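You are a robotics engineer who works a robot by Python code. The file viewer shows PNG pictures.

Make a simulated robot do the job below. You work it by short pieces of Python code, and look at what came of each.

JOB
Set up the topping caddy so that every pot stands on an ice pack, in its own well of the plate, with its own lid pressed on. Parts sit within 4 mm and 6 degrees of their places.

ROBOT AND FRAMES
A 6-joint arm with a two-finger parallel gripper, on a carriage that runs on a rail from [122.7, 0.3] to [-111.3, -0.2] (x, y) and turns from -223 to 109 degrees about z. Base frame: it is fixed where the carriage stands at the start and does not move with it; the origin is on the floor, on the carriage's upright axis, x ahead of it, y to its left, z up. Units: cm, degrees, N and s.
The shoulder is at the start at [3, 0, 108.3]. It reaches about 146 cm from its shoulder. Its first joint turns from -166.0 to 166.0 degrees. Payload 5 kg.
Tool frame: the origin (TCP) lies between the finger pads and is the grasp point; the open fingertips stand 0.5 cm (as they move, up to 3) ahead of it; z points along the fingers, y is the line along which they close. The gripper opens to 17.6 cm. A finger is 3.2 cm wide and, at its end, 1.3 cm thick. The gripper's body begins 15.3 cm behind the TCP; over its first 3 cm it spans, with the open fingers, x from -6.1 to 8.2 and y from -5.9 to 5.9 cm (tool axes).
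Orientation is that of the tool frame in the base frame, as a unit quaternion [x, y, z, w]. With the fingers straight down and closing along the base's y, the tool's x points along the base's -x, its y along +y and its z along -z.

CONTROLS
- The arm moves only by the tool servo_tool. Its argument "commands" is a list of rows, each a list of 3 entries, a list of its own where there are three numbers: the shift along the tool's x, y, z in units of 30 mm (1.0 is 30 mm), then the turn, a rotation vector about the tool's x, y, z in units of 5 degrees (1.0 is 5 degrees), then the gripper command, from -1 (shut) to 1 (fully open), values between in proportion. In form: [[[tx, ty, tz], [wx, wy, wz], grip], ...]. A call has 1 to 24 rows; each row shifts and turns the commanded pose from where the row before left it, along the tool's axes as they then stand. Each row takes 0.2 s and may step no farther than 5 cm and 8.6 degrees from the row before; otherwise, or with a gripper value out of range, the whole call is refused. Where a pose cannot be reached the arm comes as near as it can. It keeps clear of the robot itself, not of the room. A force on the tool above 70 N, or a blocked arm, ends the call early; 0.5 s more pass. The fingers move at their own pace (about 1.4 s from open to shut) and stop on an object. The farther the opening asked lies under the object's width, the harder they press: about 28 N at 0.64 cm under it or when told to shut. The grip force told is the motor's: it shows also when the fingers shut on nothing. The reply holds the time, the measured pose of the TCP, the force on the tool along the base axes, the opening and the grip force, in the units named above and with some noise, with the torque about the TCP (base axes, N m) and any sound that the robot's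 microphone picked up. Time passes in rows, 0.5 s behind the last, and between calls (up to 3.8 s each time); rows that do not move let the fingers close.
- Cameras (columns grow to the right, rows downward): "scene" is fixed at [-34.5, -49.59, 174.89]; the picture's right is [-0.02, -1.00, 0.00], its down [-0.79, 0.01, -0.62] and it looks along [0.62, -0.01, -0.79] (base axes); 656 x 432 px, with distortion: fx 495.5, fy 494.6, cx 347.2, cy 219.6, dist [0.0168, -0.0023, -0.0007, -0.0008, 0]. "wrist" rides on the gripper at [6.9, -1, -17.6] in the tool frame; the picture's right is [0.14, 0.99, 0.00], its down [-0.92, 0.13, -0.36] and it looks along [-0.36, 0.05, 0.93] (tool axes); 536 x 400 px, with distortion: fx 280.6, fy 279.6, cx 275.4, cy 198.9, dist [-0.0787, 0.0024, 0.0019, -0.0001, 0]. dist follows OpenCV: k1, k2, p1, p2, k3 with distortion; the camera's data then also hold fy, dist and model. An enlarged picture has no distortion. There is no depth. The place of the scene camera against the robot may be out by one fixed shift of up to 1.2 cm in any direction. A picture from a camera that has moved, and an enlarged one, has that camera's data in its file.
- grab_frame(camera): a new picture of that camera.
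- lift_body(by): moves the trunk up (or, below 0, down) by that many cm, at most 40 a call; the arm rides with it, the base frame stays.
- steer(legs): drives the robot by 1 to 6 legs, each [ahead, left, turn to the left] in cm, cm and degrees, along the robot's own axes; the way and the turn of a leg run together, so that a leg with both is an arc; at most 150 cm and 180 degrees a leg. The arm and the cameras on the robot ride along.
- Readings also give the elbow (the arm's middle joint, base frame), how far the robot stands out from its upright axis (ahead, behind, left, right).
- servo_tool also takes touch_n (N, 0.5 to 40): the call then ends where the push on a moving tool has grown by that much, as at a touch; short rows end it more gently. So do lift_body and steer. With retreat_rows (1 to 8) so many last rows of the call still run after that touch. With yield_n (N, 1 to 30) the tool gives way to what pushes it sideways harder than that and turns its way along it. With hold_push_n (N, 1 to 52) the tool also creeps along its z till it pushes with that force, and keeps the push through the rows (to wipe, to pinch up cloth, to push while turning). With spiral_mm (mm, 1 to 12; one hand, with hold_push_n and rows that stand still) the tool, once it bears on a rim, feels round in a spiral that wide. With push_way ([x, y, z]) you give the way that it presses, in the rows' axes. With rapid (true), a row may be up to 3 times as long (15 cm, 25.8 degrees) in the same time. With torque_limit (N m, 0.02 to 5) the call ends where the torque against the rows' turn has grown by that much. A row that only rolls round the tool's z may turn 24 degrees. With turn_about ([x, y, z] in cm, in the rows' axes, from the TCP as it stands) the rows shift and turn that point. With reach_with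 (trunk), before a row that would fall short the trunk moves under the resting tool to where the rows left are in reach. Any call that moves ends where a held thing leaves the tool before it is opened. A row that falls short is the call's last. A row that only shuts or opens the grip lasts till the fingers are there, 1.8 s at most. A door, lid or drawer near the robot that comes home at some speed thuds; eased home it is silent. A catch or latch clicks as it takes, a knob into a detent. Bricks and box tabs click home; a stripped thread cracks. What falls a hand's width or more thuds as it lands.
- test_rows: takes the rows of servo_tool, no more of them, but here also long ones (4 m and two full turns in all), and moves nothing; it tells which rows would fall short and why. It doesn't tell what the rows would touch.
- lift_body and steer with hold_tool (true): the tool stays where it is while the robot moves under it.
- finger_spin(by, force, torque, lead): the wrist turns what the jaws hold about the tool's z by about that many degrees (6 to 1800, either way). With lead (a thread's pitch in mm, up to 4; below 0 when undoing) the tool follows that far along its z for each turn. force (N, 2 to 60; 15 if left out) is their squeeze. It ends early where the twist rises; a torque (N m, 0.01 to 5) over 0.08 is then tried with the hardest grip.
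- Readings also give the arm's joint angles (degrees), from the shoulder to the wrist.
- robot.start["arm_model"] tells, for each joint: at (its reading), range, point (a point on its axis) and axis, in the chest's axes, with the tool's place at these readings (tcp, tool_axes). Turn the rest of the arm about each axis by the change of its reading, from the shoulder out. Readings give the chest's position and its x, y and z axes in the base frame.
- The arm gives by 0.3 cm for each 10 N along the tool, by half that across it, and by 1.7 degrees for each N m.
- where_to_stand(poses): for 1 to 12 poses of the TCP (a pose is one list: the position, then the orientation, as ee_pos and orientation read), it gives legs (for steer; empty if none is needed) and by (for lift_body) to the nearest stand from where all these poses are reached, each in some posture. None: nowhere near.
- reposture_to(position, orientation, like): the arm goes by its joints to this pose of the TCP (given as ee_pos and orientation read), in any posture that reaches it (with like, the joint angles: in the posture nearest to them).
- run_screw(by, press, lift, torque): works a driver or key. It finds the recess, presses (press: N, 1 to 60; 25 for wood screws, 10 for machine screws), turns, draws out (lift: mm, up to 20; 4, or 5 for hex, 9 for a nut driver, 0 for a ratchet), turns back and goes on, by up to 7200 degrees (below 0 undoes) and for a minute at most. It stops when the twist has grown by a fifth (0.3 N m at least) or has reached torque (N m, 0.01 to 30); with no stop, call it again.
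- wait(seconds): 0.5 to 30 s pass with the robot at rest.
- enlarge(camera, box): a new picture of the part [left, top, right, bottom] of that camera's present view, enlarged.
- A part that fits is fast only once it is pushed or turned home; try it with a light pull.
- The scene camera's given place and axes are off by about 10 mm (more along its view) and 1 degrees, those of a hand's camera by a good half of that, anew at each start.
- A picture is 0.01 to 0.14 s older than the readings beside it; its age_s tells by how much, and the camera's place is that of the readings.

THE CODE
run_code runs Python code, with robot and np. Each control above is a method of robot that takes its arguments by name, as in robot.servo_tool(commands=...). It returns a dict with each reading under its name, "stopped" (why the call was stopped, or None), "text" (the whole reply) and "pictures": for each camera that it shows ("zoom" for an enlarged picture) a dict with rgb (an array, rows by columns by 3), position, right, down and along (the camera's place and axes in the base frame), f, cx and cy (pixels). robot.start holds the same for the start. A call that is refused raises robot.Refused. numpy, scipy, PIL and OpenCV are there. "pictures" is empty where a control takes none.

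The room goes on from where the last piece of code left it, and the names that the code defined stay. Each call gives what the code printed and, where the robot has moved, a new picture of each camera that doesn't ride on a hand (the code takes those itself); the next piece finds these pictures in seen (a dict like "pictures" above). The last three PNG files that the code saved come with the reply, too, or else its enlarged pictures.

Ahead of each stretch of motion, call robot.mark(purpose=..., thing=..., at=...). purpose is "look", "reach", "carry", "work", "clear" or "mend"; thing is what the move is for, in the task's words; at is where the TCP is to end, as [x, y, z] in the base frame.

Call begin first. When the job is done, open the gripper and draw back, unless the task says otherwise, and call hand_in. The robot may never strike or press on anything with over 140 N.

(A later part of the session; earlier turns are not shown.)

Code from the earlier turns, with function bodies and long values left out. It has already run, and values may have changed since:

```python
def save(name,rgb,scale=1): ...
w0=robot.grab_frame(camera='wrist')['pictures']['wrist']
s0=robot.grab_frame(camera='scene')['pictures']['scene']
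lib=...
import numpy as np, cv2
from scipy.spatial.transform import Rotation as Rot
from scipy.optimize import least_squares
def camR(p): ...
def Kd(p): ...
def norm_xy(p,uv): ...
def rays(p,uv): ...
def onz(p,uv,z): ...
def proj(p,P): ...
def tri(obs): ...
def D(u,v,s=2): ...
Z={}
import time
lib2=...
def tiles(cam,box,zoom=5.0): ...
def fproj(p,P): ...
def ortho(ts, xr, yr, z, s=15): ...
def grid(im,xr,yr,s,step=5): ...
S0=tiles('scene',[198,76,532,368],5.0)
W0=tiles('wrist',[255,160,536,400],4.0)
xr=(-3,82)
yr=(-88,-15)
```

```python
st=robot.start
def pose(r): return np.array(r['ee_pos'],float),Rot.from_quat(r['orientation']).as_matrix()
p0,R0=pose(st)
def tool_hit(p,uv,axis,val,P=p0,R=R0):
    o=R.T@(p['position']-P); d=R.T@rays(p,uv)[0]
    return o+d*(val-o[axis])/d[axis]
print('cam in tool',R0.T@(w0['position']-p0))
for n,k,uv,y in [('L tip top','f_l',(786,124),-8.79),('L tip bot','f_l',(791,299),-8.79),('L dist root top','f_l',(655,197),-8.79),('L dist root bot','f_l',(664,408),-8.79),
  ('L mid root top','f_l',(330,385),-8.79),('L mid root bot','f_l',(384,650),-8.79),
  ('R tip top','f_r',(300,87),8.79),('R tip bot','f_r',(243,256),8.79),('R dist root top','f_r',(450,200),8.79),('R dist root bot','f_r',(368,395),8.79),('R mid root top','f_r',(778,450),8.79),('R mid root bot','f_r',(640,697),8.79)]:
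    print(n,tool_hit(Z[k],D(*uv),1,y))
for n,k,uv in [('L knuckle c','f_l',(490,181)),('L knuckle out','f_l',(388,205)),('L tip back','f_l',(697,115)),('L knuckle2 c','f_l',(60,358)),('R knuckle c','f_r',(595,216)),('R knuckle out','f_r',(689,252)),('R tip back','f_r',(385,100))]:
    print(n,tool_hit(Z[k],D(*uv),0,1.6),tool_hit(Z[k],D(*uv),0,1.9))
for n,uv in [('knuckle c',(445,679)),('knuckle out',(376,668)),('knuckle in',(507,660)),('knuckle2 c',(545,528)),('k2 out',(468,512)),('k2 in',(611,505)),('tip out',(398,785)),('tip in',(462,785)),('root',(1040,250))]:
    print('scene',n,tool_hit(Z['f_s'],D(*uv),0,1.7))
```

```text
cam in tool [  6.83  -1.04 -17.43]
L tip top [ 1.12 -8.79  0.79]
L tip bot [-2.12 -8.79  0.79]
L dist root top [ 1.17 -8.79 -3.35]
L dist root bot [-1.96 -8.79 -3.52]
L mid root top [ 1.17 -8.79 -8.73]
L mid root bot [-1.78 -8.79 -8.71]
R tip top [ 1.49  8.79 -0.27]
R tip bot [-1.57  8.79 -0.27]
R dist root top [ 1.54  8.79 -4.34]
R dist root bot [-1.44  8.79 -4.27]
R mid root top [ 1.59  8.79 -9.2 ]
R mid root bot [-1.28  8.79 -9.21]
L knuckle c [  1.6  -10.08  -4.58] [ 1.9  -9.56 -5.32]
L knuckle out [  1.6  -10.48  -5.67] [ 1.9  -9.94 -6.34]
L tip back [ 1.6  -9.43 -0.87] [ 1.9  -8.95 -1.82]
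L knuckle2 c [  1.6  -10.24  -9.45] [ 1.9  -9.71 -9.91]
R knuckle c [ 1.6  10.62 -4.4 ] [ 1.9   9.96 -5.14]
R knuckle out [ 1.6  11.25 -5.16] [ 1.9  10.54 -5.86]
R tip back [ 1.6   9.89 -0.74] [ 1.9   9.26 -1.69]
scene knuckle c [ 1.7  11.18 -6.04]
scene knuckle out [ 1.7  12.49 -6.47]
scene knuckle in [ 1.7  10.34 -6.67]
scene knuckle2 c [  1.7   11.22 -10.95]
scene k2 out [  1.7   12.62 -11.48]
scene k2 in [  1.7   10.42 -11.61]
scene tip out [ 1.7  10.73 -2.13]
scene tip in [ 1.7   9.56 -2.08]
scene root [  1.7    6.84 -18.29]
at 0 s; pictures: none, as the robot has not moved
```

```python
lib3=r'''
from scipy.spatial.transform import Slerp
RDOWN=np.diag([-1.,1,-1])
def Rz(a): return Rot.from_euler('z',a,degrees=True).as_matrix()
def Ryaw(a): return Rz(a)@RDOWN
def yaw_of(R): 
    M=R@RDOWN.T; return np.degrees(np.arctan2(M[1,0]-M[0,1],M[0,0]+M[1,1]))
def G(w): return float(np.clip(2*w/17.6-1,-1,1))
class ST: pass
def upd(r):
    ST.r=r; ST.p,ST.R=pose(r); ST.w=r['grip_width']; return r
def show(r):
    p,R=pose(r); tilt=R[:,2]
    print('t %.1f'%r['t'],'pos',p,'yaw %.2f'%yaw_of(R),'zax',np.round(np.degrees(tilt[:2]),2),'w',r['grip_width'],'gf',r['grip_force'],'F',r['wrist_force'],'M',r['moment'],'stop',r['stopped'])
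    ex=[l for l in r['text'].split('\n') if not l.startswith(('t:','ee_pos','orientation','wrist_force','moment','grip_','joint angles','elbow','trunk travel','robot x','stands out','chest'))]
    if ex: print('   ',' | '.join(ex))
def plan(wps,p=None,R=None,blend=6.0,vmax=4.6,wmax=8.2,acc=0.4,g=None,gspan=(0,1),g0=None,vend=None):
    """wps: list of (pos, yaw or R or None). Smooth rounded path -> list of (p,R,g)"""
    p=ST.cp if p is None else p; R=ST.cR if R is None else R
    P=[np.array(p,float)]; RR=[R]
    for q,a in wps:
        P.append(np.array(q,float)); RR.append(RR[-1] if a is None else (Ryaw(a) if np.ndim(a)==0 else a))
    n=len(P); L=[np.linalg.norm(P[i+1]-P[i]) for i in range(n-1)]
    sl=Slerp(np.arange(n),Rot.from_matrix(np.array(RR)))
    pts=[];us=[]
    bl=[0]+[min(blend if np.ndim(blend)==0 else blend[i-1],L[i-1]*(0.5 if i>1 else 0.95),L[i]*(0.5 if i<n-2 else 0.95)) for i in range(1,n-1)]+[0]
    for i in range(n-1):
        a=bl[i]/max(L[i],1e-6); b=1-bl[i+1]/max(L[i],1e-6)
        for t in np.linspace(a,b,40): pts.append(P[i]+(P[i+1]-P[i])*t); us.append(i+t)
        if i<n-2:
            A=pts[-1]; c=bl[i+1]/max(L[i+1],1e-6); B=P[i+1]+(P[i+2]-P[i+1])*c
            for t in np.linspace(0,1,30)[1:-1]:
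                pts.append((1-t)**2*A+2*t*(1-t)*P[i+1]+t*t*B); us.append((1-t)**2*(i+b)+2*t*(1-t)*(i+1)+t*t*(i+1+c))
    pts=np.array(pts);us=np.clip(np.array(us),0,n-1); rs=sl(us)
    ds=np.maximum(np.linalg.norm(np.diff(pts,axis=0),axis=1)/vmax,np.degrees((rs[:-1].inv()*rs[1:]).magnitude())/wmax)+1e-9
    s=np.r_[0,np.cumsum(ds)]; S=s[-1]
    N=max(1,int(np.ceil(S)))
    while True:
        k=np.arange(N); v=np.minimum(1,np.minimum((k+1)*acc,(N-k)*(acc if vend is None else vend)))
        if v.sum()>=S: break
        N+=1
    sk=np.cumsum(v)/v.sum()*S
    g0=ST.g if g0 is None else g0; g=g0 if g is None else g
    out=[]
    for j,x in enumerate(sk):
        q=np.array([np.interp(x,s,pts[:,c]) for c in range(3)]); u=np.interp(x,s,us)
        f=np.clip(((j+1)/N-gspan[0])/max(gspan[1]-gspan[0],1e-6),0,1)
        out.append((q,sl(min(u,n-1)).as_matrix(),g0+(g-g0)*f))
    return out
def torows(seq,p=None,R=None):
    p=ST.cp if p is None else p; R=ST.cR if R is None else R
    rows=[]
    for q,Q,g in seq:
        rows.append([[float(x) for x in R.T@(q-p)/3.0],[float(x) for x in np.degrees(Rot.from_matrix(R.T@Q).as_rotvec())/5.0],float(g)])
        p,R=q,Q
    return rows
LOG=[]
def run(seq,quiet=False,**kw):
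    r=None
    for i in range(0,len(seq),24):
        part=seq[i:i+24]
        r=upd(robot.servo_tool(commands=torows(part),**kw)); LOG.append({k:v for k,v in r.items() if k!='pictures'})
        ST.g=part[-1][2]
        if r['stopped']: ST.cp,ST.cR=ST.p.copy(),ST.R.copy(); break
        ST.cp,ST.cR=part[-1][0].copy(),part[-1][1].copy()
    if not quiet:
        show(r); print('    rows',len(seq),'err',ST.p-ST.cp,np.degrees(Rot.from_matrix(ST.R@ST.cR.T).as_rotvec()))
    return r
def go(wps,kw={},**k): return run(plan(wps,**k),**kw)
def grip(w,n=1,**kw): return run([(ST.cp,ST.cR,G(w))]*n,**kw)
VIEWS={}
def snap(name,box=None,zoom=3.0,cam='wrist'):
    r=robot.grab_frame(camera=cam); f=r['pictures'][cam]
    v={'full':f,'tiles':tiles(cam,box,zoom) if box is not None else [],'cam':cam,'w':ST.w,'p':ST.p.copy(),'R':ST.R.copy()}
    VIEWS[name]=v; return v
'''
open('lib3.py','w').write(lib3); exec(lib3)
upd(robot.start); ST.cp=ST.p.copy(); ST.cR=Ryaw(0); ST.g=1.0
VIEWS['s0']={'full':s0,'tiles':S0,'cam':'scene'}
VIEWS['w0']={'full':w0,'tiles':W0,'cam':'wrist','w':17.58,'p':p0,'R':R0,'fing':[Z['f_l'],Z['f_r']]}
for i in range(3):
    r=robot.grab_frame(camera='wrist'); f=r['pictures']['wrist']; print([k for k in r], f['position'],f['along'].tolist(),f['right'].tolist())
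seq=plan([((11.0,-64.3,106),0)],g=G(8.4))
print(len(seq)); print(robot.test_rows(commands=torows(seq))['text'])
robot.mark(purpose='reach',thing='first ice pack',at=[11.0,-64.3,88])
r=run(seq); print(r['text'])
v=snap('w1'); save('a.png',v['full']['rgb'],2)
```

```text
['stopped', 'text', 'taken', 'pictures'] [-12.58 -86.04 136.07] [0.358, 0.0498, -0.9324] [-0.1385, 0.9904, -0.0003]
['stopped', 'text', 'taken', 'pictures'] [-12.58 -86.04 136.07] [0.358, 0.0498, -0.9324] [-0.1385, 0.9904, -0.0003]
['stopped', 'text', 'taken', 'pictures'] [-12.58 -86.04 136.07] [0.358, 0.0498, -0.9324] [-0.1385, 0.9904, -0.0003]
9
every row is in reach
t 2.4 pos [ 11.21 -64.09 105.92] yaw 0.00 zax [ 0.   -0.34] w 8.4 gf 0.0 F [-0.7, -0.1, 0.5] M [0.04, -0.02, 0.0] stop None
    joints allow a turn about the tool's z of: [250.0, -90.0]
    rows 9 err [ 0.21  0.21 -0.08] [-0.34  0.    0.  ]
t: 2.4
ee_pos: [11.21, -64.09, 105.92]
orientation: [0.0, 1.0, -0.003, 0.0]
wrist_force: [-0.7, -0.1, 0.5]
moment: [0.04, -0.02, 0.0]
grip_width: 8.4
grip_force: 0.0
joint angles: [82.7, 20.2, 0.0, 112.2, -0.2, 47.3, -82.5]
elbow: [6.2, -26.63, 167.73]
joints allow a turn about the tool's z of: [250.0, -90.0]
trunk travel left (down, up): [-5.0, 30.0]
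robot x, y, heading: [0.36, -0.01, -0.1]
stands out: [145.7, 134.3, 32.2, 71.3]
chest position: [-0.09, 0.15, 108.3]
chest axes: [[1.0, -0.0001, 0.0], [0.0001, 1.0, 0.0], [0.0, 0.0, 1.0]]
at 2 s; pictures: scene, a.png
```

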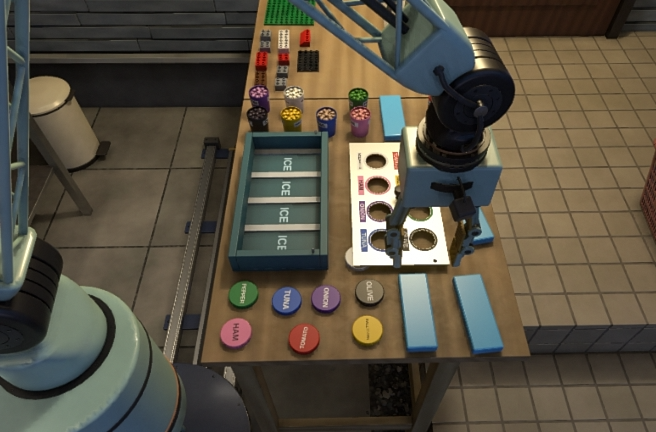

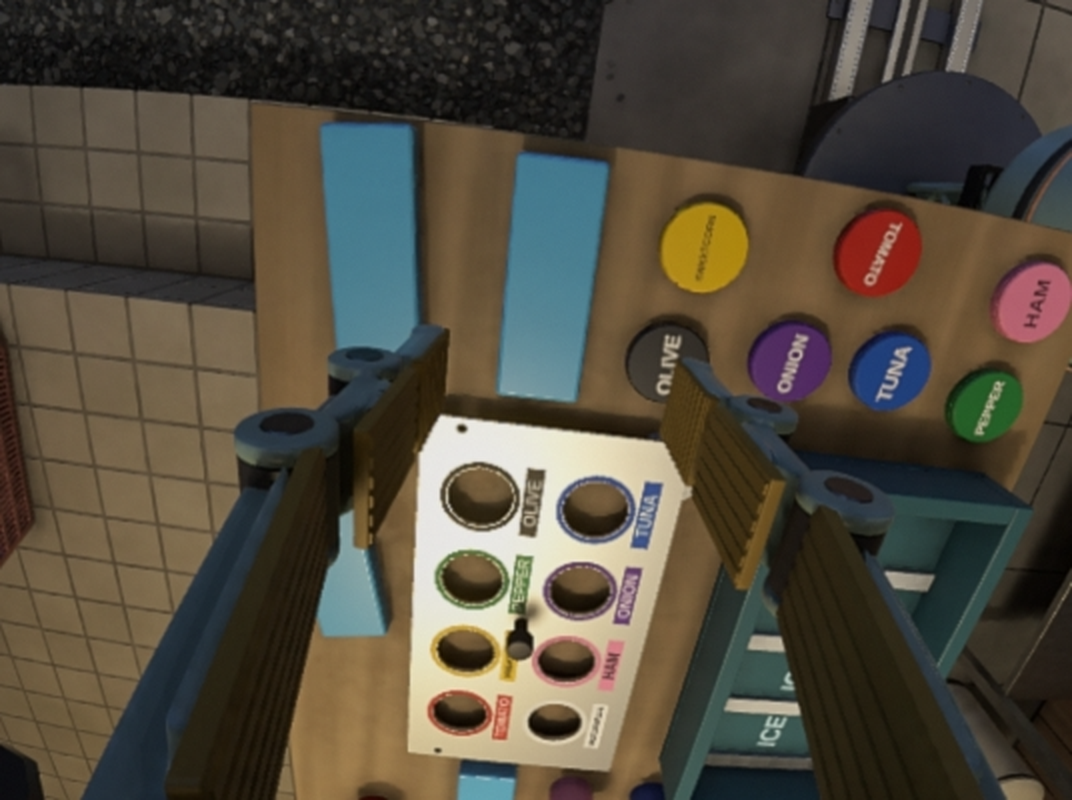

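```python
print(v['full']['position'],v['full']['along'].tolist())
for i in range(3):
    r=upd(robot.wait(seconds=0.5)); show(r); print(r['orientation'],r['joint angles'])
v=snap('w1',[100,40,536,400],3.0); print(len(v['tiles']),v['full']['position'],v['full']['along'].tolist())
Z['g1']=robot.enlarge(camera='scene',box=[365,180,505,275])['pictures']['zoom']
save('a.png',255*(Z['g1']['rgb']/255.)**0.7,2)
xr=(-3,66);yr=(-88,-18)
save('b.png',grid(ortho(v['tiles'],xr,yr,86,16),xr,yr,16))
```

```text
[  4.15 -64.91 123.52] [0.3559, 0.0449, -0.9335]
t 2.9 pos [ 11.21 -64.12 105.92] yaw 0.11 zax [ 0.11 -0.11] w 8.4 gf 0.1 F [0.1, -0.1, 1.3] M [0.01, 0.02, 0.01] stop None
    mean force: [0.17, 0.19, -0.03]
[-0.001, 1.0, -0.001, 0.001] [82.8, 20.3, 0.0, 112.1, 0.1, 47.5, -82.9]
t 3.4 pos [ 11.21 -64.12 105.91] yaw 0.11 zax [ 0.11 -0.11] w 8.4 gf 0.0 F [-1.2, 0.1, -0.4] M [-0.03, 0.0, -0.01] stop None
    mean force: [-0.07, 0.27, -0.17]
[-0.001, 1.0, -0.001, 0.001] [82.8, 20.3, 0.0, 112.1, 0.1, 47.5, -82.9]
t 3.9 pos [ 11.21 -64.11 105.91] yaw 0.11 zax [ 0.11 -0.11] w 8.4 gf 0.0 F [-0.6, 0.3, -0.4] M [-0.01, -0.02, 0.0] stop None
    mean force: [0.15, 0.13, -0.41]
[-0.001, 1.0, -0.001, 0.001] [82.8, 20.3, 0.0, 112.1, 0.1, 47.5, -82.9]
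9 [  4.09 -65.1  123.5 ] [0.3611, 0.0479, -0.9313]
at 4 s; pictures: scene, a.png, b.png
```

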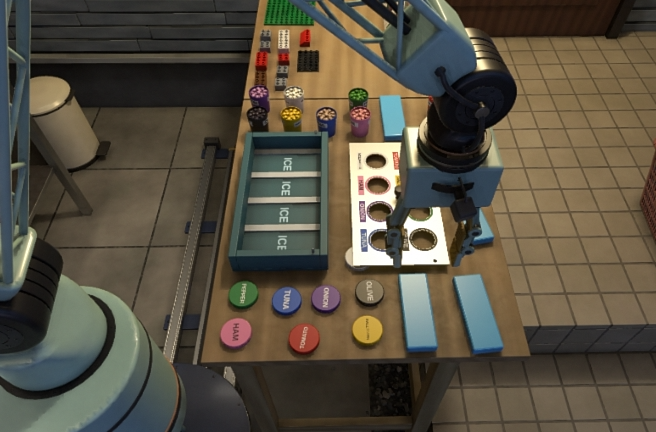

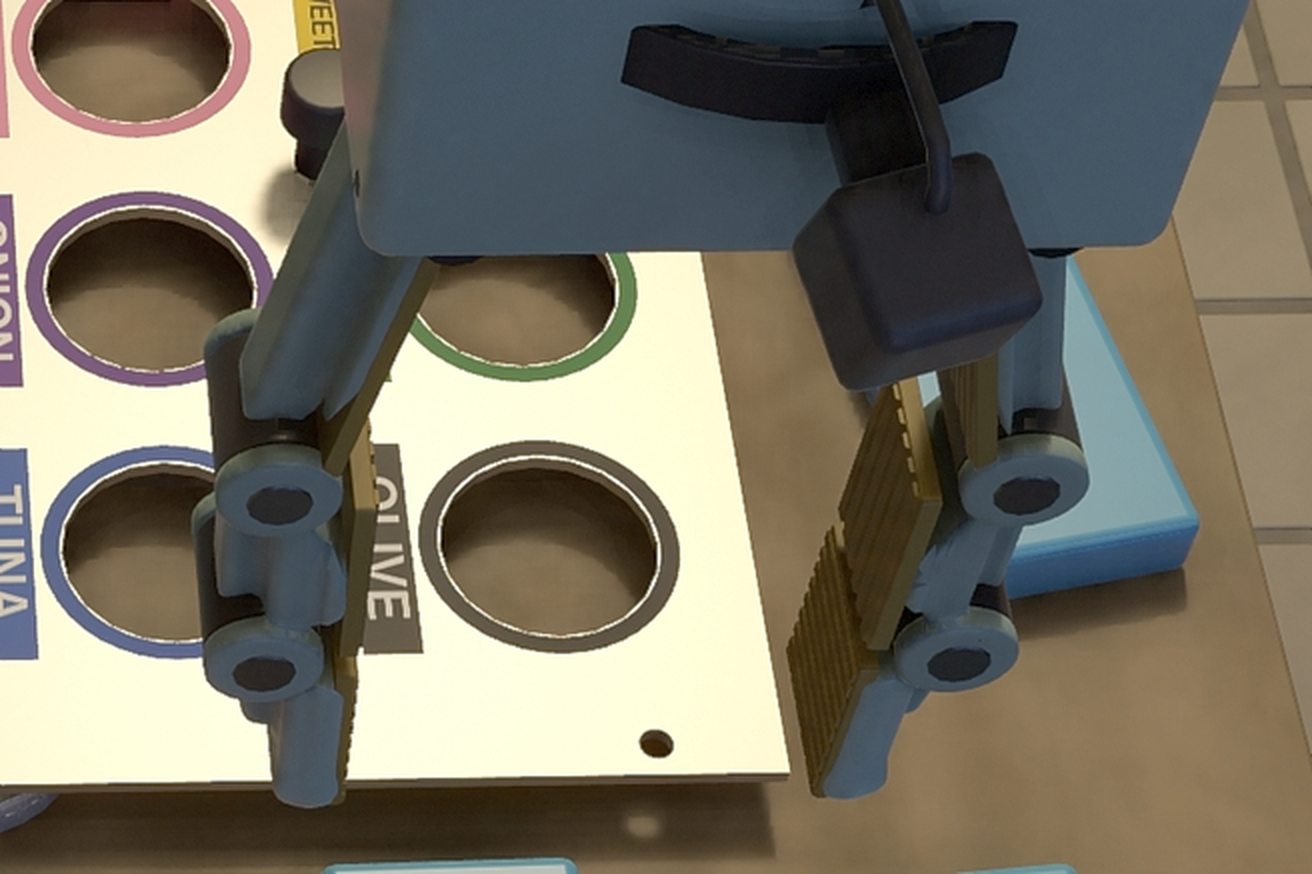

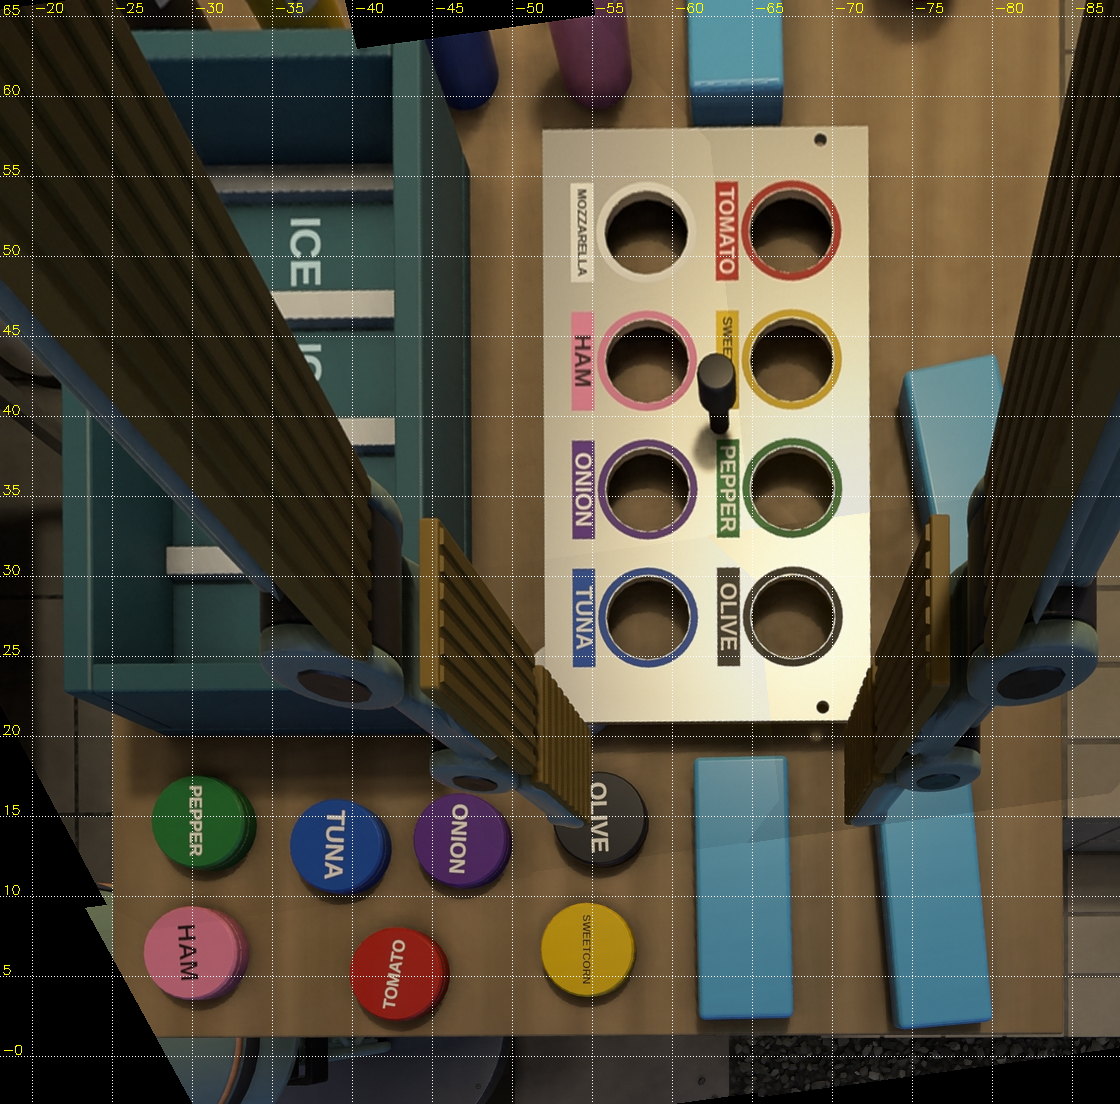

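```python
lib4=r'''
from scipy.ndimage import gaussian_filter1d, map_coordinates
def best_tile(view,P,margin=0):
    P=np.atleast_2d(P); b=None;bm=-1e9
    for t in view['tiles']:
        u,v=fproj(t,P); h,w=t['rgb'].shape[:2]
        m=min(u.min(),v.min(),w-1-u.max(),h-1-v.max())
        if m>bm: b,bm=t,m
    return b,bm
def sample(ts,P):
    """colours at 3D points P[n,k,3]; each profile n comes from one tile"""
    out=np.full(P.shape,np.nan); best=np.zeros(P.shape[0])
    for t in ts:
        u,v=fproj(t,P); h,w=t['rgb'].shape[:2]
        m=np.minimum(np.minimum(u,w-1-u),np.minimum(v,h-1-v)).min(1)
        k=m>best
        if k.any():
            im=cv2.remap(t['rgb'].astype(np.float32),u[k].astype(np.float32),v[k].astype(np.float32),cv2.INTER_LINEAR)
            out[k]=im; best[k]=m[k]
    return out
def edges(ts,P,N,rng,step=0.01,sig=2.0,score=None,thr=1.0):
    """search along N from P for the strongest colour step"""
    s=np.arange(-rng,rng+1e-9,step)
    C=sample(ts,P[:,None,:]+N[:,None,:]*s[None,:,None])
    ok=~np.isnan(C).any((1,2)); C=np.nan_to_num(C)
    d=gaussian_filter1d(C,sig,axis=1,order=1,mode='nearest')
    g=np.linalg.norm(d,axis=2) if score is None else d@np.array(score,float)
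    i=np.clip(g[:,2:-2].argmax(1)+2,1,len(s)-2); k=np.arange(len(P))
    a,b,c=g[k,i-1],g[k,i],g[k,i+1]
    off=np.clip((a-c)/(2*(a-2*b+c)-1e-9),-1,1)
    ok&=(b>thr)&(i>2)&(i<len(s)-3)
    return P+N*(s[i]+off*step)[:,None],ok,b
def fitcirc(ts,c,r,z,rng=(0.5,0.2),arc=(0,360),score=None,fixr=False,n=120,thr=0.5):
    c=np.array(c[:2],float); th=np.radians(np.linspace(arc[0],arc[1],n,endpoint=False))
    N=np.c_[np.cos(th),np.sin(th),0*th]
    for R_ in rng:
        E,ok,b=edges(ts,np.r_[c,z]+r*N,N,R_,score=score,thr=thr)
        E=E[ok,:2]
        if len(E)<8: return c,r,9,0
        f=lambda x: np.linalg.norm(E-x[:2],axis=1)-(r if fixr else x[2])
        x=np.r_[c,r]
        for fs in (0.1,0.02): x=least_squares(f,x,loss='cauchy',f_scale=fs).x
        e=np.abs(f(x)); c=x[:2]; r=r if fixr else x[2]
    return c,r,float(np.median(e)),float((e<0.04).sum()/n)
def fitline(ts,A,B,z,rng=(0.5,0.15),score=None,n=50,thr=0.3):
    """edge from A to B on plane z; normal = left of the direction"""
    A=np.array(A[:2],float);B=np.array(B[:2],float)
    for R_ in rng:
        d=(B-A)/np.linalg.norm(B-A); nn=np.array([-d[1],d[0]]); t=np.linspace(0,1,n)
        P=np.c_[A+(B-A)*t[:,None],np.full(n,z)]
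        E,ok,b=edges(ts,P,np.tile(np.r_[nn,0],(n,1)),R_,score=score,thr=thr)
        if ok.sum()<5: return A,B,9,0
        o=((E-P)[:,:2]@nn)[ok]; tt=t[ok]
        f=lambda x:x[0]*(1-tt)+x[1]*tt-o
        x=np.full(2,np.median(o))
        for fs in(0.08,0.02): x=least_squares(f,x,loss='cauchy',f_scale=fs).x
        A=A+nn*x[0];B=B+nn*x[1]; e=np.abs(f(x))
    return A,B,float(np.median(e)),float((e<0.04).sum()/n)
def isect(l1,l2):
    A,B=l1[:2];C,D_=l2[:2]; t=np.linalg.solve(np.c_[B-A,C-D_],C-A); return A+(B-A)*t[0]
OBS={}
def addobs(vn,name,P=None,pic=None,uv=None,sig=1.0):
    f=VIEWS[vn]['full']
    d=(np.array(P)-f['position']) if P is not None else rays(pic,uv)[0]
    x=camR(f if pic is None else pic).T@d; OBS[(vn,name)]=(x[:2]/x[2],sig)
'''
open('lib4.py','w').write(lib4); exec(lib4)
WN=['tuna','onion','ham','mozz','olive','pepper','corn','tomato']
guess={'s0':([29.05,37.2,45.3,53.4],[-58.35,-67.45]),'w0':([27.3,35.3,43.2,51.1],[-58.15,-67.05]),'w1':([27.4,35.45,43.5,51.6],[-58.45,-67.45])}
for vn,(xs,ys) in guess.items():
    ts=VIEWS[vn]['tiles']
    for i,n in enumerate(WN):
        c,r,e,fr=fitcirc(ts,(xs[i%4],ys[i//4]),3.1,86,rng=(0.3,0.15),score=(0.3,0.6,0.6) if n!='mozz' else None)
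        print(vn,n,c,round(r,3),round(e,3),fr)
        if fr>0.6 and n!='mozz': addobs(vn,'ring_'+n,np.r_[c,86])
hs={'s0':[(23.35,-69.35),(59.25,-69.25)],'w0':[(21.8,-68.95),(56.8,-68.75)],'w1':[(21.8,-69.35),(57.3,-69.25)]}
for vn,h in hs.items():
    for n,c in zip(('hole_n','hole_f'),h):
        c,r,e,fr=fitcirc(VIEWS[vn]['tiles'],c,0.4,86,rng=(0.2,0.12),score=(.6,.6,.6)); print(vn,n,c,round(r,3),round(e,3),fr); addobs(vn,n,np.r_[c,86])
Z['w1l']=robot.enlarge(camera='wrist',box=[150,150,250,290])['pictures']['zoom']
Z['w1r']=robot.enlarge(camera='wrist',box=[310,165,420,305])['pictures']['zoom']
save('a.png',255*(Z['w1l']['rgb']/255.)**0.7,2);save('b.png',255*(Z['w1r']['rgb']/255.)**0.7,2)
```

```text
s0 tuna [ 29.08 -58.37] 3.146 0.007 1.0
s0 onion [ 37.22 -58.34] 3.149 0.008 1.0
s0 ham [ 45.35 -58.31] 3.156 0.008 1.0
s0 mozz [ 53.5  -58.28] 3.165 0.009 1.0
s0 olive [ 29.09 -67.46] 3.142 0.007 1.0
s0 pepper [ 37.22 -67.44] 3.146 0.009 1.0
s0 corn [ 45.35 -67.42] 3.151 0.011 0.9583333333333334
s0 tomato [ 53.49 -67.39] 3.156 0.011 0.9916666666666667
w0 tuna [ 27.31 -58.18] 3.079 0.009 1.0
w0 onion [ 35.23 -58.13] 3.073 0.011 0.9916666666666667
w0 ham [ 43.18 -57.98] 3.167 0.018 0.25
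w0 mozz [ 51.08 -58.03] 3.093 0.011 0.975
w0 olive [ 27.41 -67.1 ] 3.079 0.009 1.0
w0 pepper [ 35.34 -67.05] 3.077 0.01 1.0
w0 corn [ 43.26 -67.01] 3.077 0.012 0.9583333333333334
w0 tomato [ 51.2  -66.95] 3.08 0.011 1.0
w1 tuna [ 27.43 -58.47] 3.118 0.006 1.0
w1 onion [ 35.44 -58.45] 3.118 0.008 1.0
w1 ham [ 43.48 -58.41] 3.126 0.01 0.9833333333333333
w1 mozz [ 51.53 -58.36] 3.132 0.015 0.9
w1 olive [ 27.5  -67.52] 3.119 0.006 1.0
w1 pepper [ 35.53 -67.49] 3.115 0.009 0.9916666666666667
w1 corn [ 43.57 -67.46] 3.127 0.008 0.9916666666666667
w1 tomato [ 51.62 -67.42] 3.122 0.01 1.0
s0 hole_n [ 23.36 -69.33] 0.402 0.004 1.0
s0 hole_f [ 59.22 -69.24] 0.405 0.005 1.0
w0 hole_n [ 21.82 -68.96] 0.386 0.006 1.0
w0 hole_f [ 56.79 -68.75] 0.381 0.012 0.9166666666666666
w1 hole_n [ 21.84 -69.39] 0.395 0.004 1.0
w1 hole_f [ 57.28 -69.25] 0.395 0.009 0.95
at 4 s; pictures: a.png, b.png
```

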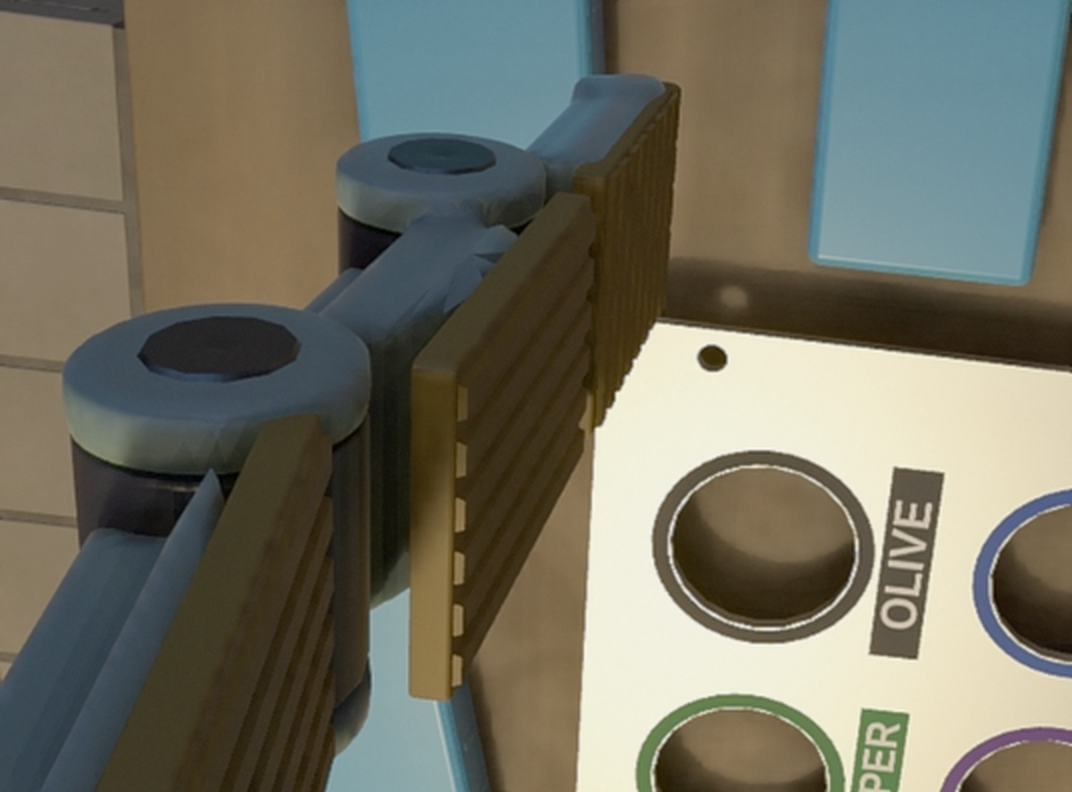

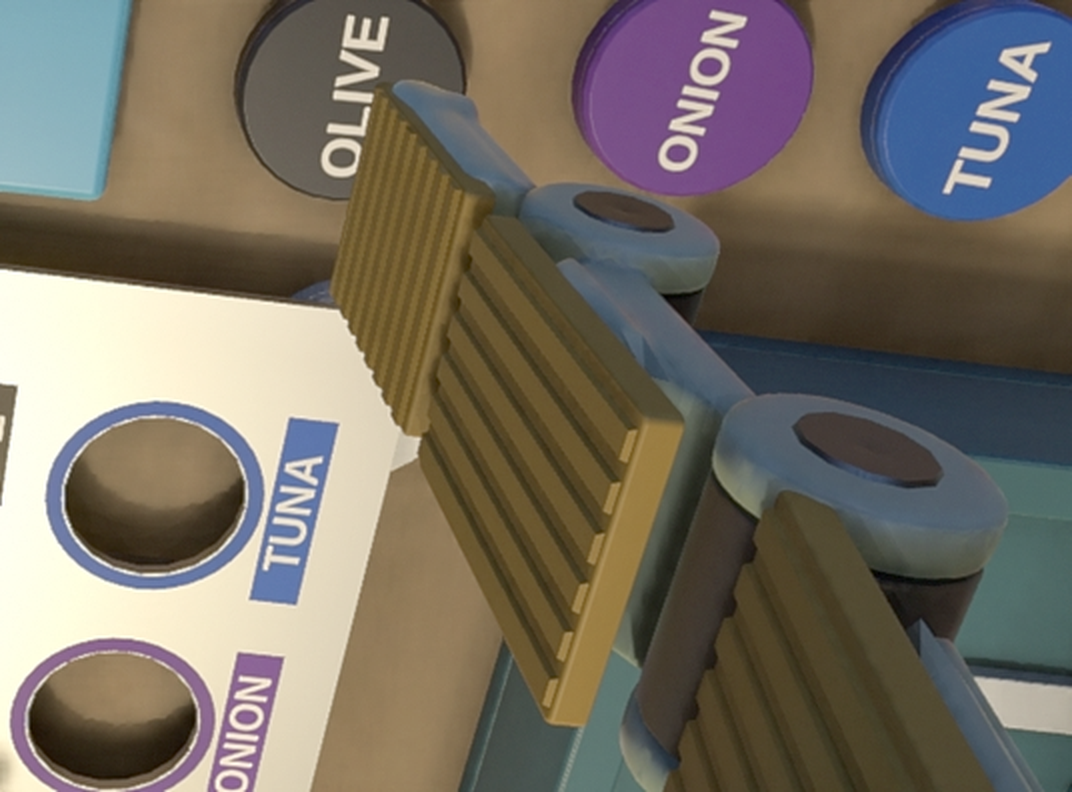

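```python
LN=['pepper','tuna','onion','olive','ham','tomato','corn']
lg={'s0':{'pepper':(16.1,-29.3),'tuna':(14.5,-38.2),'onion':(14.9,-46.1),'olive':(16.2,-55.0),'ham':(7.7,-28.8),'tomato':(6.3,-42.0),'corn':(7.9,-54.2)},
    'w1':{'pepper':(14.65,-30.3),'tuna':(13.1,-39.0),'onion':(13.5,-46.7),'ham':(6.45,-29.85),'tomato':(5.15,-42.8),'corn':(6.7,-54.7)}}
for vn in lg:
    for n,c in lg[vn].items():
        c,r,e,fr=fitcirc(VIEWS[vn]['tiles'],c,2.85,86,rng=(0.2,0.1)); print(vn,n,c,round(r,3),round(e,3),fr)
save('a.png',ortho(VIEWS['s0']['tiles'],(2,21),(-59,-24),86,36))
save('b.png',ortho(VIEWS['w1']['tiles'],(1,20),(-59,-24),86,36))
```

```text
s0 pepper [ 16.14 -29.26] 2.865 0.005 0.925
s0 tuna [ 14.57 -38.15] 2.855 0.005 0.9833333333333333
s0 onion [ 14.91 -46.08] 2.849 0.006 1.0
s0 olive [ 16.25 -55.02] 2.842 0.005 1.0
s0 ham [  7.72 -28.8 ] 2.905 0.012 0.8666666666666667
s0 tomato [  6.28 -41.99] 2.845 0.005 1.0
s0 corn [  7.81 -54.22] 2.853 0.008 0.7416666666666667
w1 pepper [ 14.67 -30.36] 2.912 0.009 0.8666666666666667
w1 tuna [ 13.18 -39.  ] 2.908 0.01 0.9083333333333333
w1 onion [ 13.55 -46.72] 2.908 0.009 0.75
w1 ham [  6.47 -29.89] 2.906 0.011 0.9166666666666666
w1 tomato [  5.16 -42.73] 2.899 0.012 0.8333333333333334
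w1 corn [  6.73 -54.69] 2.886 0.012 0.85
at 4 s; pictures: a.png, b.png
```

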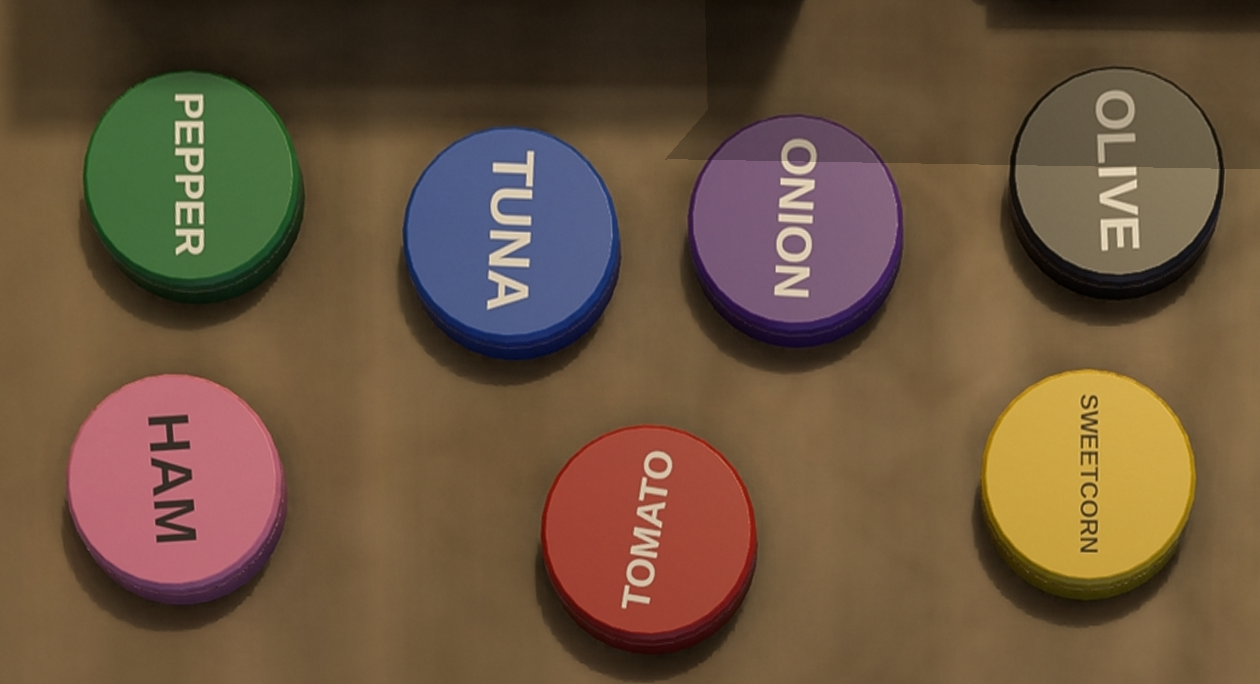

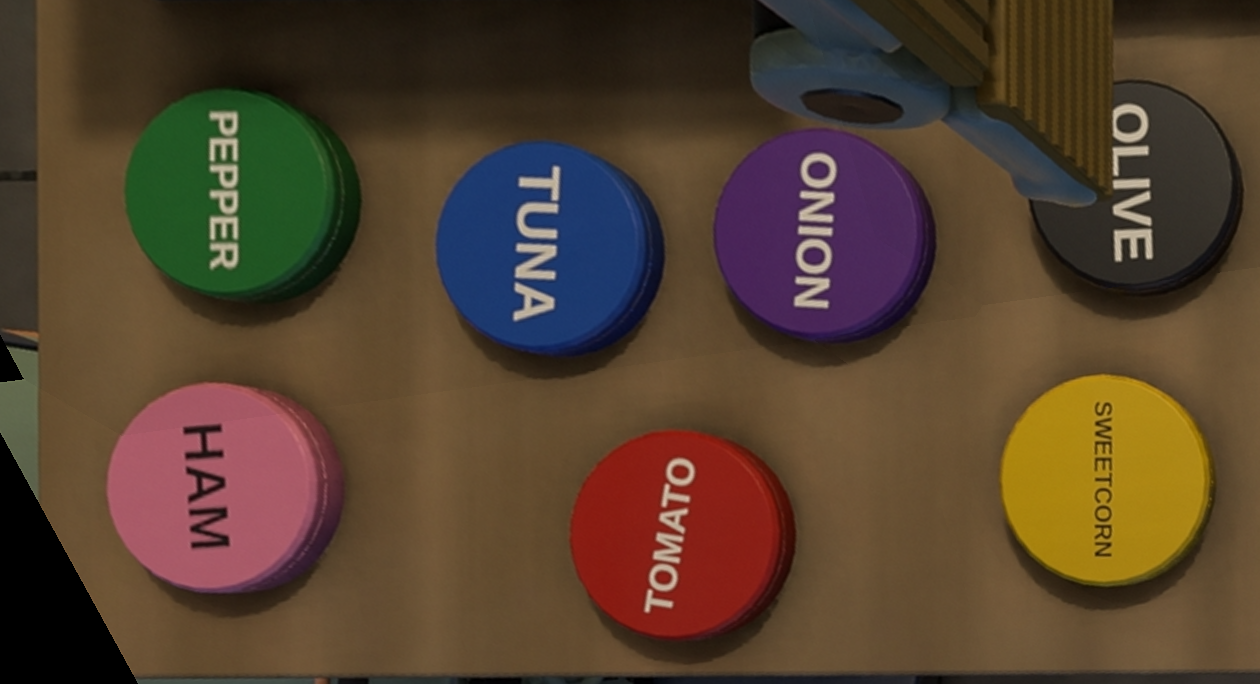

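```python
for vn in lg:
    for n,c in lg[vn].items():
        c,r,e,fr=fitcirc(VIEWS[vn]['tiles'],c,2.85,86,rng=(0.2,0.1))
        if n!='olive': addobs(vn,'lid_'+n,np.r_[c,86],sig=3)
FOB=[]  # (view, tool pose, opening, kind, side, xside, normalised xy)
def addf(vn,pic,w,pR,lst):
    for kind,side,xs,uv in lst:
        x=camR(pic).T@rays(pic,D(*uv))[0]; FOB.append((vn,pR,w,kind,side,xs,x[:2]/x[2]))
pR0=(p0,R0); pR1=(VIEWS['w1']['p'],VIEWS['w1']['R'])
addf('w0',Z['f_l'],17.58,pR0,[('tip',-1,1,(787,123)),('tip',-1,-1,(791,299)),('dr',-1,1,(652,197)),('dr',-1,-1,(662,409)),('mr',-1,1,(325,378)),('mr',-1,-1,(378,660)),('k1',-1,1,(490,180))])
addf('w0',Z['f_r'],17.58,pR0,[('tip',1,1,(300,87)),('tip',1,-1,(243,256)),('dr',1,1,(450,200)),('dr',1,-1,(368,395)),('mr',1,1,(779,449)),('mr',1,-1,(640,702)),('k1',1,1,(595,215))])
addf('w1',Z['w1l'],8.4,pR1,[('tip',-1,1,(681,87)),('tip',-1,-1,(666,312)),('dr',-1,1,(604,180)),('dr',-1,-1,(596,426)),('mr',-1,1,(456,372)),('mr',-1,-1,(450,698)),('k1',-1,1,(442,154)),('k2',-1,1,(220,345))])
addf('w1',Z['w1r'],8.4,pR1,[('tip',1,1,(376,90)),('tip',1,-1,(332,297)),('dr',1,1,(463,195)),('dr',1,-1,(402,433)),('mr',1,1,(640,418)),('mr',1,-1,(549,723)),('k1',1,1,(623,209)),('k2',1,1,(868,446))])
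addf('s0',Z['g1'],8.4,pR1,[('k1',1,1,(264,675)),('k2',1,1,(279,506)),('k1',-1,1,(958,665)),('k2',-1,1,(1026,497)),('tip',1,1,(345,799)),('tip',-1,1,(814,795)),('tip',-1,-1,(786,652))])
addf('s0',Z['f_s'],17.58,pR0,[('k1',1,1,(445,680)),('k2',1,1,(545,529))])
lib5=r'''
CAL={'scene':np.zeros(6),'wrist':np.zeros(6)}
def corr(p,d):
    R=camR(p); return np.array(p['position'],float)+R@d[3:], R@Rot.from_rotvec(np.radians(d[:3])).as_matrix()
def cpic(p,cam,extra=None):
    d=CAL[cam]+(0 if extra is None else extra)
    o,R=corr(p,d); q=dict(p); q.update(position=o,right=R[:,0],down=R[:,1],along=R[:,2]); return q
def CT(vn):
    v=VIEWS[vn]; return [cpic(t,v['cam'],v.get('d')) for t in v['tiles']]
def CF(vn):
    v=VIEWS[vn]; return cpic(v['full'],v['cam'],v.get('d'))
KINDS={'tip':(1.55,0,0),'dr':(1.55,0,4.0),'mr':(1.5,0.1,9.2),'k1':(1.8,1.5,4.8),'k2':(1.8,1.5,9.8)}
def BA(sv=(0.05,0.03),verbose=True):
    names=sorted({n for _,n in OBS if sum(1 for (a,b) in OBS if b==n)>=2})
    vns=sorted({v for v,n in OBS if VIEWS[v]['cam']=='wrist'})
    ws=sorted({f[2] for f in FOB}); ks=list(KINDS)
    X0=[]
    for n in names:
        A=np.zeros((3,3));b=np.zeros(3)
        for (vn,m),(xy,s) in OBS.items():
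            if m==n:
                o,R=corr(VIEWS[vn]['full'],CAL[VIEWS[vn]['cam']]); d=R@np.r_[xy,1];d/=np.linalg.norm(d);M=np.eye(3)-np.outer(d,d);A+=M;b+=M@o
        X0.append(np.linalg.solve(A,b))
    x0=np.r_[CAL['scene'],CAL['wrist'],np.zeros(6*len(vns)),np.ravel([KINDS[k] for k in ks]),[0.5 if w>17 else 2.6 for w in ws],np.ravel(X0)]
    def unpack(x):
        i=12; dv=dict(zip(vns,x[i:i+6*len(vns)].reshape(-1,6))); i+=6*len(vns)
        kk=dict(zip(ks,x[i:i+3*len(ks)].reshape(-1,3))); i+=3*len(ks)
        zt=dict(zip(ws,x[i:i+len(ws)])); i+=len(ws)
        return {'scene':x[:6],'wrist':x[6:12]},dv,kk,zt,dict(zip(names,x[i:].reshape(-1,3)))
    allv={v for v,n in OBS}|{f[0] for f in FOB}
    base={vn:(np.array(VIEWS[vn]['full']['position'],float),camR(VIEWS[vn]['full'])) for vn in allv}
    def cam(vn,d):
        o,R=base[vn]; return o+R@d[3:],R@Rot.from_rotvec(np.radians(d[:3])).as_matrix()
    def res(x,split=False):
        c,dv,kk,zt,X=unpack(x); r1=[];r2=[];pr=[]
        cs={vn:cam(vn,c[VIEWS[vn]['cam']]+dv.get(vn,0)) for vn in allv}; c0={vn:cam(vn,c[VIEWS[vn]['cam']]) for vn in allv}
        for (vn,n),(xy,s) in OBS.items():
            if n in X:
                o,R=cs[vn]; q=R.T@(X[n]-o); r1.append((q[:2]/q[2]-xy)/(s*(0.00012 if VIEWS[vn]['cam']=='scene' else 0.0003)))
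        for vn,(p,Rt),w,k,side,xs,xy in FOB:
            a,dy,L=kk[k]; P=p+Rt@np.array([xs*a,side*(w/2+dy),zt[w]-L]); o,R=c0[vn]; q=R.T@(P-o)
            r2.append((q[:2]/q[2]-xy)/(0.0006 if VIEWS[vn]['cam']=='scene' else 0.0015))
        pr+=list(c['scene']/[1,1,1,1,1,1.3])+list(c['wrist']/0.6)
        for vn in vns: pr+=list(dv[vn]/np.repeat(sv,3))
        for k in ks: pr+=list((kk[k]-KINDS[k])/([0.1,0.05,0.001] if k=='tip' else [0.3,0.2,1]))
        for w in ws: pr.append((zt[w]-0.5)/0.1 if w>17 else (zt[w]-2.7)/1)
        for pre in('lid_','ring_'):
            zs=np.array([X[n][2] for n in X if n.startswith(pre)])
            if len(zs): pr+=list((zs-zs.mean())/(0.03 if pre=='lid_' else 0.1))
        if split: return np.array(r1),np.array(r2),np.array(pr)
        return np.r_[np.ravel(r1),np.ravel(r2),pr]
    s=least_squares(res,x0,loss='soft_l1',f_scale=2.0,x_scale='jac')
    c,dv,kk,zt,X=unpack(s.x); sd=np.sqrt(np.diag(np.linalg.inv(s.jac.T@s.jac))); sc,_,_,szt,sX=unpack(sd)
    CAL.update({k:v.copy() for k,v in c.items()})
    for vn in vns: VIEWS[vn]['d']=dv[vn]
    r1,r2,pr=res(s.x,True)
    if verbose:
        print('rms',np.sqrt((r1**2).mean()),np.sqrt((r2**2).mean()),'max',np.abs(r1).max(),np.abs(r2).max(),np.abs(pr).max())
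        for k in c: print(k,c[k],'+-',sc[k])
        for vn in vns: print(vn,dv[vn])
        print(kk); print({w:(round(zt[w],2),round(szt[w],2)) for w in ws})
        for n in X: print(n,X[n],sX[n])
    return X,zt,kk
'''
open('lib5.py','w').write(lib5); exec(lib5)
X,zt,kk=BA()
```

```text
rms 0.29770307734553636 1.606846699350452 max 1.0164705124189368 4.324846477386106 2.9286839177734345
scene [-0.16  0.48 -0.39 -0.18  1.27  1.23] +- [0.09 0.1  0.07 0.16 0.15 0.15]
wrist [-0.41  0.16  0.07 -0.3  -0.51 -0.12] +- [0.09 0.07 0.04 0.02 0.05 0.11]
w0 [ 0.02 -0.02  0.02 -0.   -0.02 -0.01]
w1 [ 0.07  0.05 -0.03  0.02 -0.    0.01]
{'tip': array([1.61, 0.15, 0.  ]), 'dr': array([1.6 , 0.35, 3.9 ]), 'mr': array([1.61, 0.51, 9.04]), 'k1': array([1.89, 1.89, 4.58]), 'k2': array([2.01, 2.07, 9.75])}
{8.4: (np.float64(3.01), np.float64(0.1)), 17.58: (np.float64(0.49), np.float64(0.1))}
hole_f [ 55.48 -69.28  87.26] [0.14 0.07 0.15]
hole_n [ 21.08 -69.45  87.03] [0.07 0.05 0.13]
lid_corn [  6.43 -54.88  86.06] [0.06 0.04 0.14]
lid_ham [  6.18 -30.05  86.07] [0.07 0.08 0.14]
lid_onion [ 13.27 -46.9   86.07] [0.07 0.05 0.14]
lid_pepper [ 14.39 -30.49  86.07] [0.08 0.08 0.14]
lid_tomato [  4.86 -42.92  86.06] [0.06 0.06 0.14]
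lid_tuna [ 12.9  -39.16  86.07] [0.07 0.06 0.14]
ring_corn [ 42.2  -67.55  87.16] [0.1  0.06 0.14]
ring_ham [ 42.14 -58.74  87.15] [0.11 0.06 0.15]
ring_olive [ 26.57 -67.62  87.08] [0.07 0.05 0.14]
ring_onion [ 34.33 -58.78  87.09] [0.09 0.05 0.14]
ring_pepper [ 34.38 -67.59  87.12] [0.09 0.05 0.14]
ring_tomato [ 49.98 -67.51  87.23] [0.12 0.07 0.15]
ring_tuna [ 26.53 -58.82  87.05] [0.07 0.05 0.14]
at 4 s; pictures: none, as the robot has not moved
```

```python
s=open('lib5.py').read()
s=s.replace("[0.5 if w>17 else 2.6 for w in ws],np.ravel(X0)]","np.ravel([[0.5 if w>17 else 2.6,0,0] for w in ws]),np.ravel(X0)]")
s=s.replace("zt=dict(zip(ws,x[i:i+len(ws)])); i+=len(ws)","zt=dict(zip(ws,x[i:i+3*len(ws)].reshape(-1,3))); i+=3*len(ws)")
s=s.replace("side*(w/2+dy),zt[w]-L]","side*(w/2+dy+zt[w][1]+zt[w][2]*L/10),zt[w][0]-L]")
s=s.replace("for w in ws: pr.append((zt[w]-0.5)/0.1 if w>17 else (zt[w]-2.7)/1)","for w in ws: pr+=[(zt[w][0]-0.5)/0.15 if w>17 else (zt[w][0]-2.7)/1,zt[w][1]/0.15,zt[w][2]/0.5]")
s=s.replace("print({w:(round(zt[w],2),round(szt[w],2)) for w in ws})","print({w:(zt[w],szt[w]) for w in ws})")
s=s.replace("return X,zt,kk","BA.r2=r2; BA.pr=pr; return X,zt,kk")
open('lib5.py','w').write(s); exec(s)
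X,zt,kk=BA()
for f,r in zip(FOB,BA.r2): print(f[0],f[2:6],r)
```

```text
rms 0.32323438300794827 1.159057100620461 max 0.7571725872735958 3.555224038171323 1.774271594644515
scene [-0.31  0.14 -0.31  0.29  1.09  1.26] +- [0.09 0.11 0.07 0.16 0.17 0.18]
wrist [-0.27  0.3   0.05 -0.34 -0.42  0.3 ] +- [0.1  0.07 0.04 0.02 0.06 0.16]
w0 [-0.03 -0.07  0.04 -0.01 -0.01 -0.01]
w1 [ 0.02  0.09 -0.05  0.02  0.01  0.  ]
{'tip': array([ 1.58, -0.01,  0.  ]), 'dr': array([1.56, 0.03, 3.88]), 'mr': array([1.56, 0.02, 8.89]), 'k1': array([1.76, 1.65, 4.35]), 'k2': array([1.83, 1.61, 9.42])}
{8.4: (array([3.  , 0.09, 0.36]), array([0.15, 0.05, 0.15])), 17.58: (array([ 0.45, -0.06,  0.28]), array([0.15, 0.06, 0.15]))}
hole_f [ 55.9  -69.13  86.61] [0.15 0.08 0.21]
hole_n [ 21.28 -69.36  86.55] [0.07 0.05 0.18]
lid_corn [  6.58 -54.78  85.61] [0.07 0.05 0.19]
lid_ham [  6.31 -29.81  85.62] [0.07 0.09 0.19]
lid_onion [ 13.44 -46.75  85.62] [0.07 0.06 0.19]
lid_pepper [ 14.55 -30.24  85.62] [0.08 0.08 0.19]
lid_tomato [  5.   -42.76  85.61] [0.07 0.06 0.19]
lid_tuna [ 13.06 -38.97  85.62] [0.07 0.07 0.19]
ring_corn [ 42.52 -67.42  86.58] [0.11 0.06 0.2 ]
ring_ham [ 42.48 -58.57  86.57] [0.12 0.06 0.2 ]
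ring_olive [ 26.8  -67.52  86.58] [0.08 0.05 0.19]
ring_onion [ 34.62 -58.63  86.55] [0.09 0.05 0.19]
ring_pepper [ 34.65 -67.47  86.58] [0.09 0.06 0.19]
ring_tomato [ 50.36 -67.36  86.61] [0.13 0.07 0.2 ]
ring_tuna [ 26.77 -58.68  86.54] [0.08 0.05 0.19]
w0 (17.58, 'tip', -1, 1) [-0.51 -1.08]
w0 (17.58, 'tip', -1, -1) [0.1  0.36]
w0 (17.58, 'dr', -1, 1) [-2.19 -0.11]
w0 (17.58, 'dr', -1, -1) [ 1.56 -0.48]
w0 (17.58, 'mr', -1, 1) [-0.73 -0.96]
w0 (17.58, 'mr', -1, -1) [2.09 1.09]
w0 (17.58, 'k1', -1, 1) [ 0.9  -2.62]
w0 (17.58, 'tip', 1, 1) [ 0.06 -1.07]
w0 (17.58, 'tip', 1, -1) [-0.64  0.18]
w0 (17.58, 'dr', 1, 1) [-0.98 -1.73]
w0 (17.58, 'dr', 1, -1) [ 0.08 -0.11]
w0 (17.58, 'mr', 1, 1) [2.42 0.46]
w0 (17.58, 'mr', 1, -1) [-0.73  0.25]
w0 (17.58, 'k1', 1, 1) [ 2.1  -0.29]
w1 (8.4, 'tip', -1, 1) [-0.54  2.43]
w1 (8.4, 'tip', -1, -1) [-0.78 -1.41]
w1 (8.4, 'dr', -1, 1) [0.76 1.2 ]
w1 (8.4, 'dr', -1, -1) [-1.71  2.59]
w1 (8.4, 'mr', -1, 1) [-0.21  0.73]
w1 (8.4, 'mr', -1, -1) [-0.19 -2.05]
w1 (8.4, 'k1', -1, 1) [0.93 1.91]
w1 (8.4, 'k2', -1, 1) [0.35 0.35]
w1 (8.4, 'tip', 1, 1) [-0.14 -0.12]
w1 (8.4, 'tip', 1, -1) [-1.46 -0.69]
w1 (8.4, 'dr', 1, 1) [0.03 1.01]
w1 (8.4, 'dr', 1, -1) [ 0.27 -0.39]
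w1 (8.4, 'mr', 1, 1) [0.35 0.83]
w1 (8.4, 'mr', 1, -1) [-1.33 -3.56]
w1 (8.4, 'k1', 1, 1) [-0.89  2.02]
w1 (8.4, 'k2', 1, 1) [-0.07  0.48]
s0 (8.4, 'k1', 1, 1) [-0.79  0.02]
s0 (8.4, 'k2', 1, 1) [-0.99  0.64]
s0 (8.4, 'k1', -1, 1) [0.64 0.65]
s0 (8.4, 'k2', -1, 1) [1.27 0.8 ]
s0 (8.4, 'tip', 1, 1) [-0.82 -0.27]
s0 (8.4, 'tip', -1, 1) [-0.75 -0.9 ]
s0 (8.4, 'tip', -1, -1) [ 0.49 -1.37]
s0 (17.58, 'k1', 1, 1) [-0.17 -0.22]
s0 (17.58, 'k2', 1, 1) [0.79 0.27]
at 4 s; pictures: none, as the robot has not moved
```

```python
xr=(17,62);yr=(-50,-22)
a=ortho(CT('s0'),xr,yr,90,22); b=ortho(CT('w0'),xr,yr,90,22)
gam=lambda im,g=0.6:(255*(im/255.)**g).astype(np.uint8)
save('a.png',np.hstack([grid(gam(a),xr,yr,22),grid(gam(b),xr,yr,22)]))
def zscan(va,vb,xr,yr,zs,s=20):
    A,B=CT(va),CT(vb); out=[]
    for z in zs:
        a=ortho(A,xr,yr,z,s).mean(2);b=ortho(B,xr,yr,z,s).mean(2)
        a=cv2.GaussianBlur(a,(0,0),1)-cv2.GaussianBlur(a,(0,0),8);b=cv2.GaussianBlur(b,(0,0),1)-cv2.GaussianBlur(b,(0,0),8)
        out.append(np.corrcoef(a.ravel(),b.ravel())[0,1])
    i=int(np.argmax(out)); return round(float(zs[i]),2),round(out[i],3)
zs=np.arange(83,87,0.05)
for x in (34.6,42.4,50.3): print('floor',x,zscan('s0','w0',(x-2,x+2.6),(-39,-34.5),zs))
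print('floor w1',zscan('s0','w1',(48.3,53),(-39,-34.5),zs))
```

```text
floor 34.6 (85.7, np.float64(0.987))
floor 42.4 (85.7, np.float64(0.982))
floor 50.3 (85.75, np.float64(0.98))
floor w1 (85.9, np.float64(0.892))
at 4 s; pictures: a.png
```

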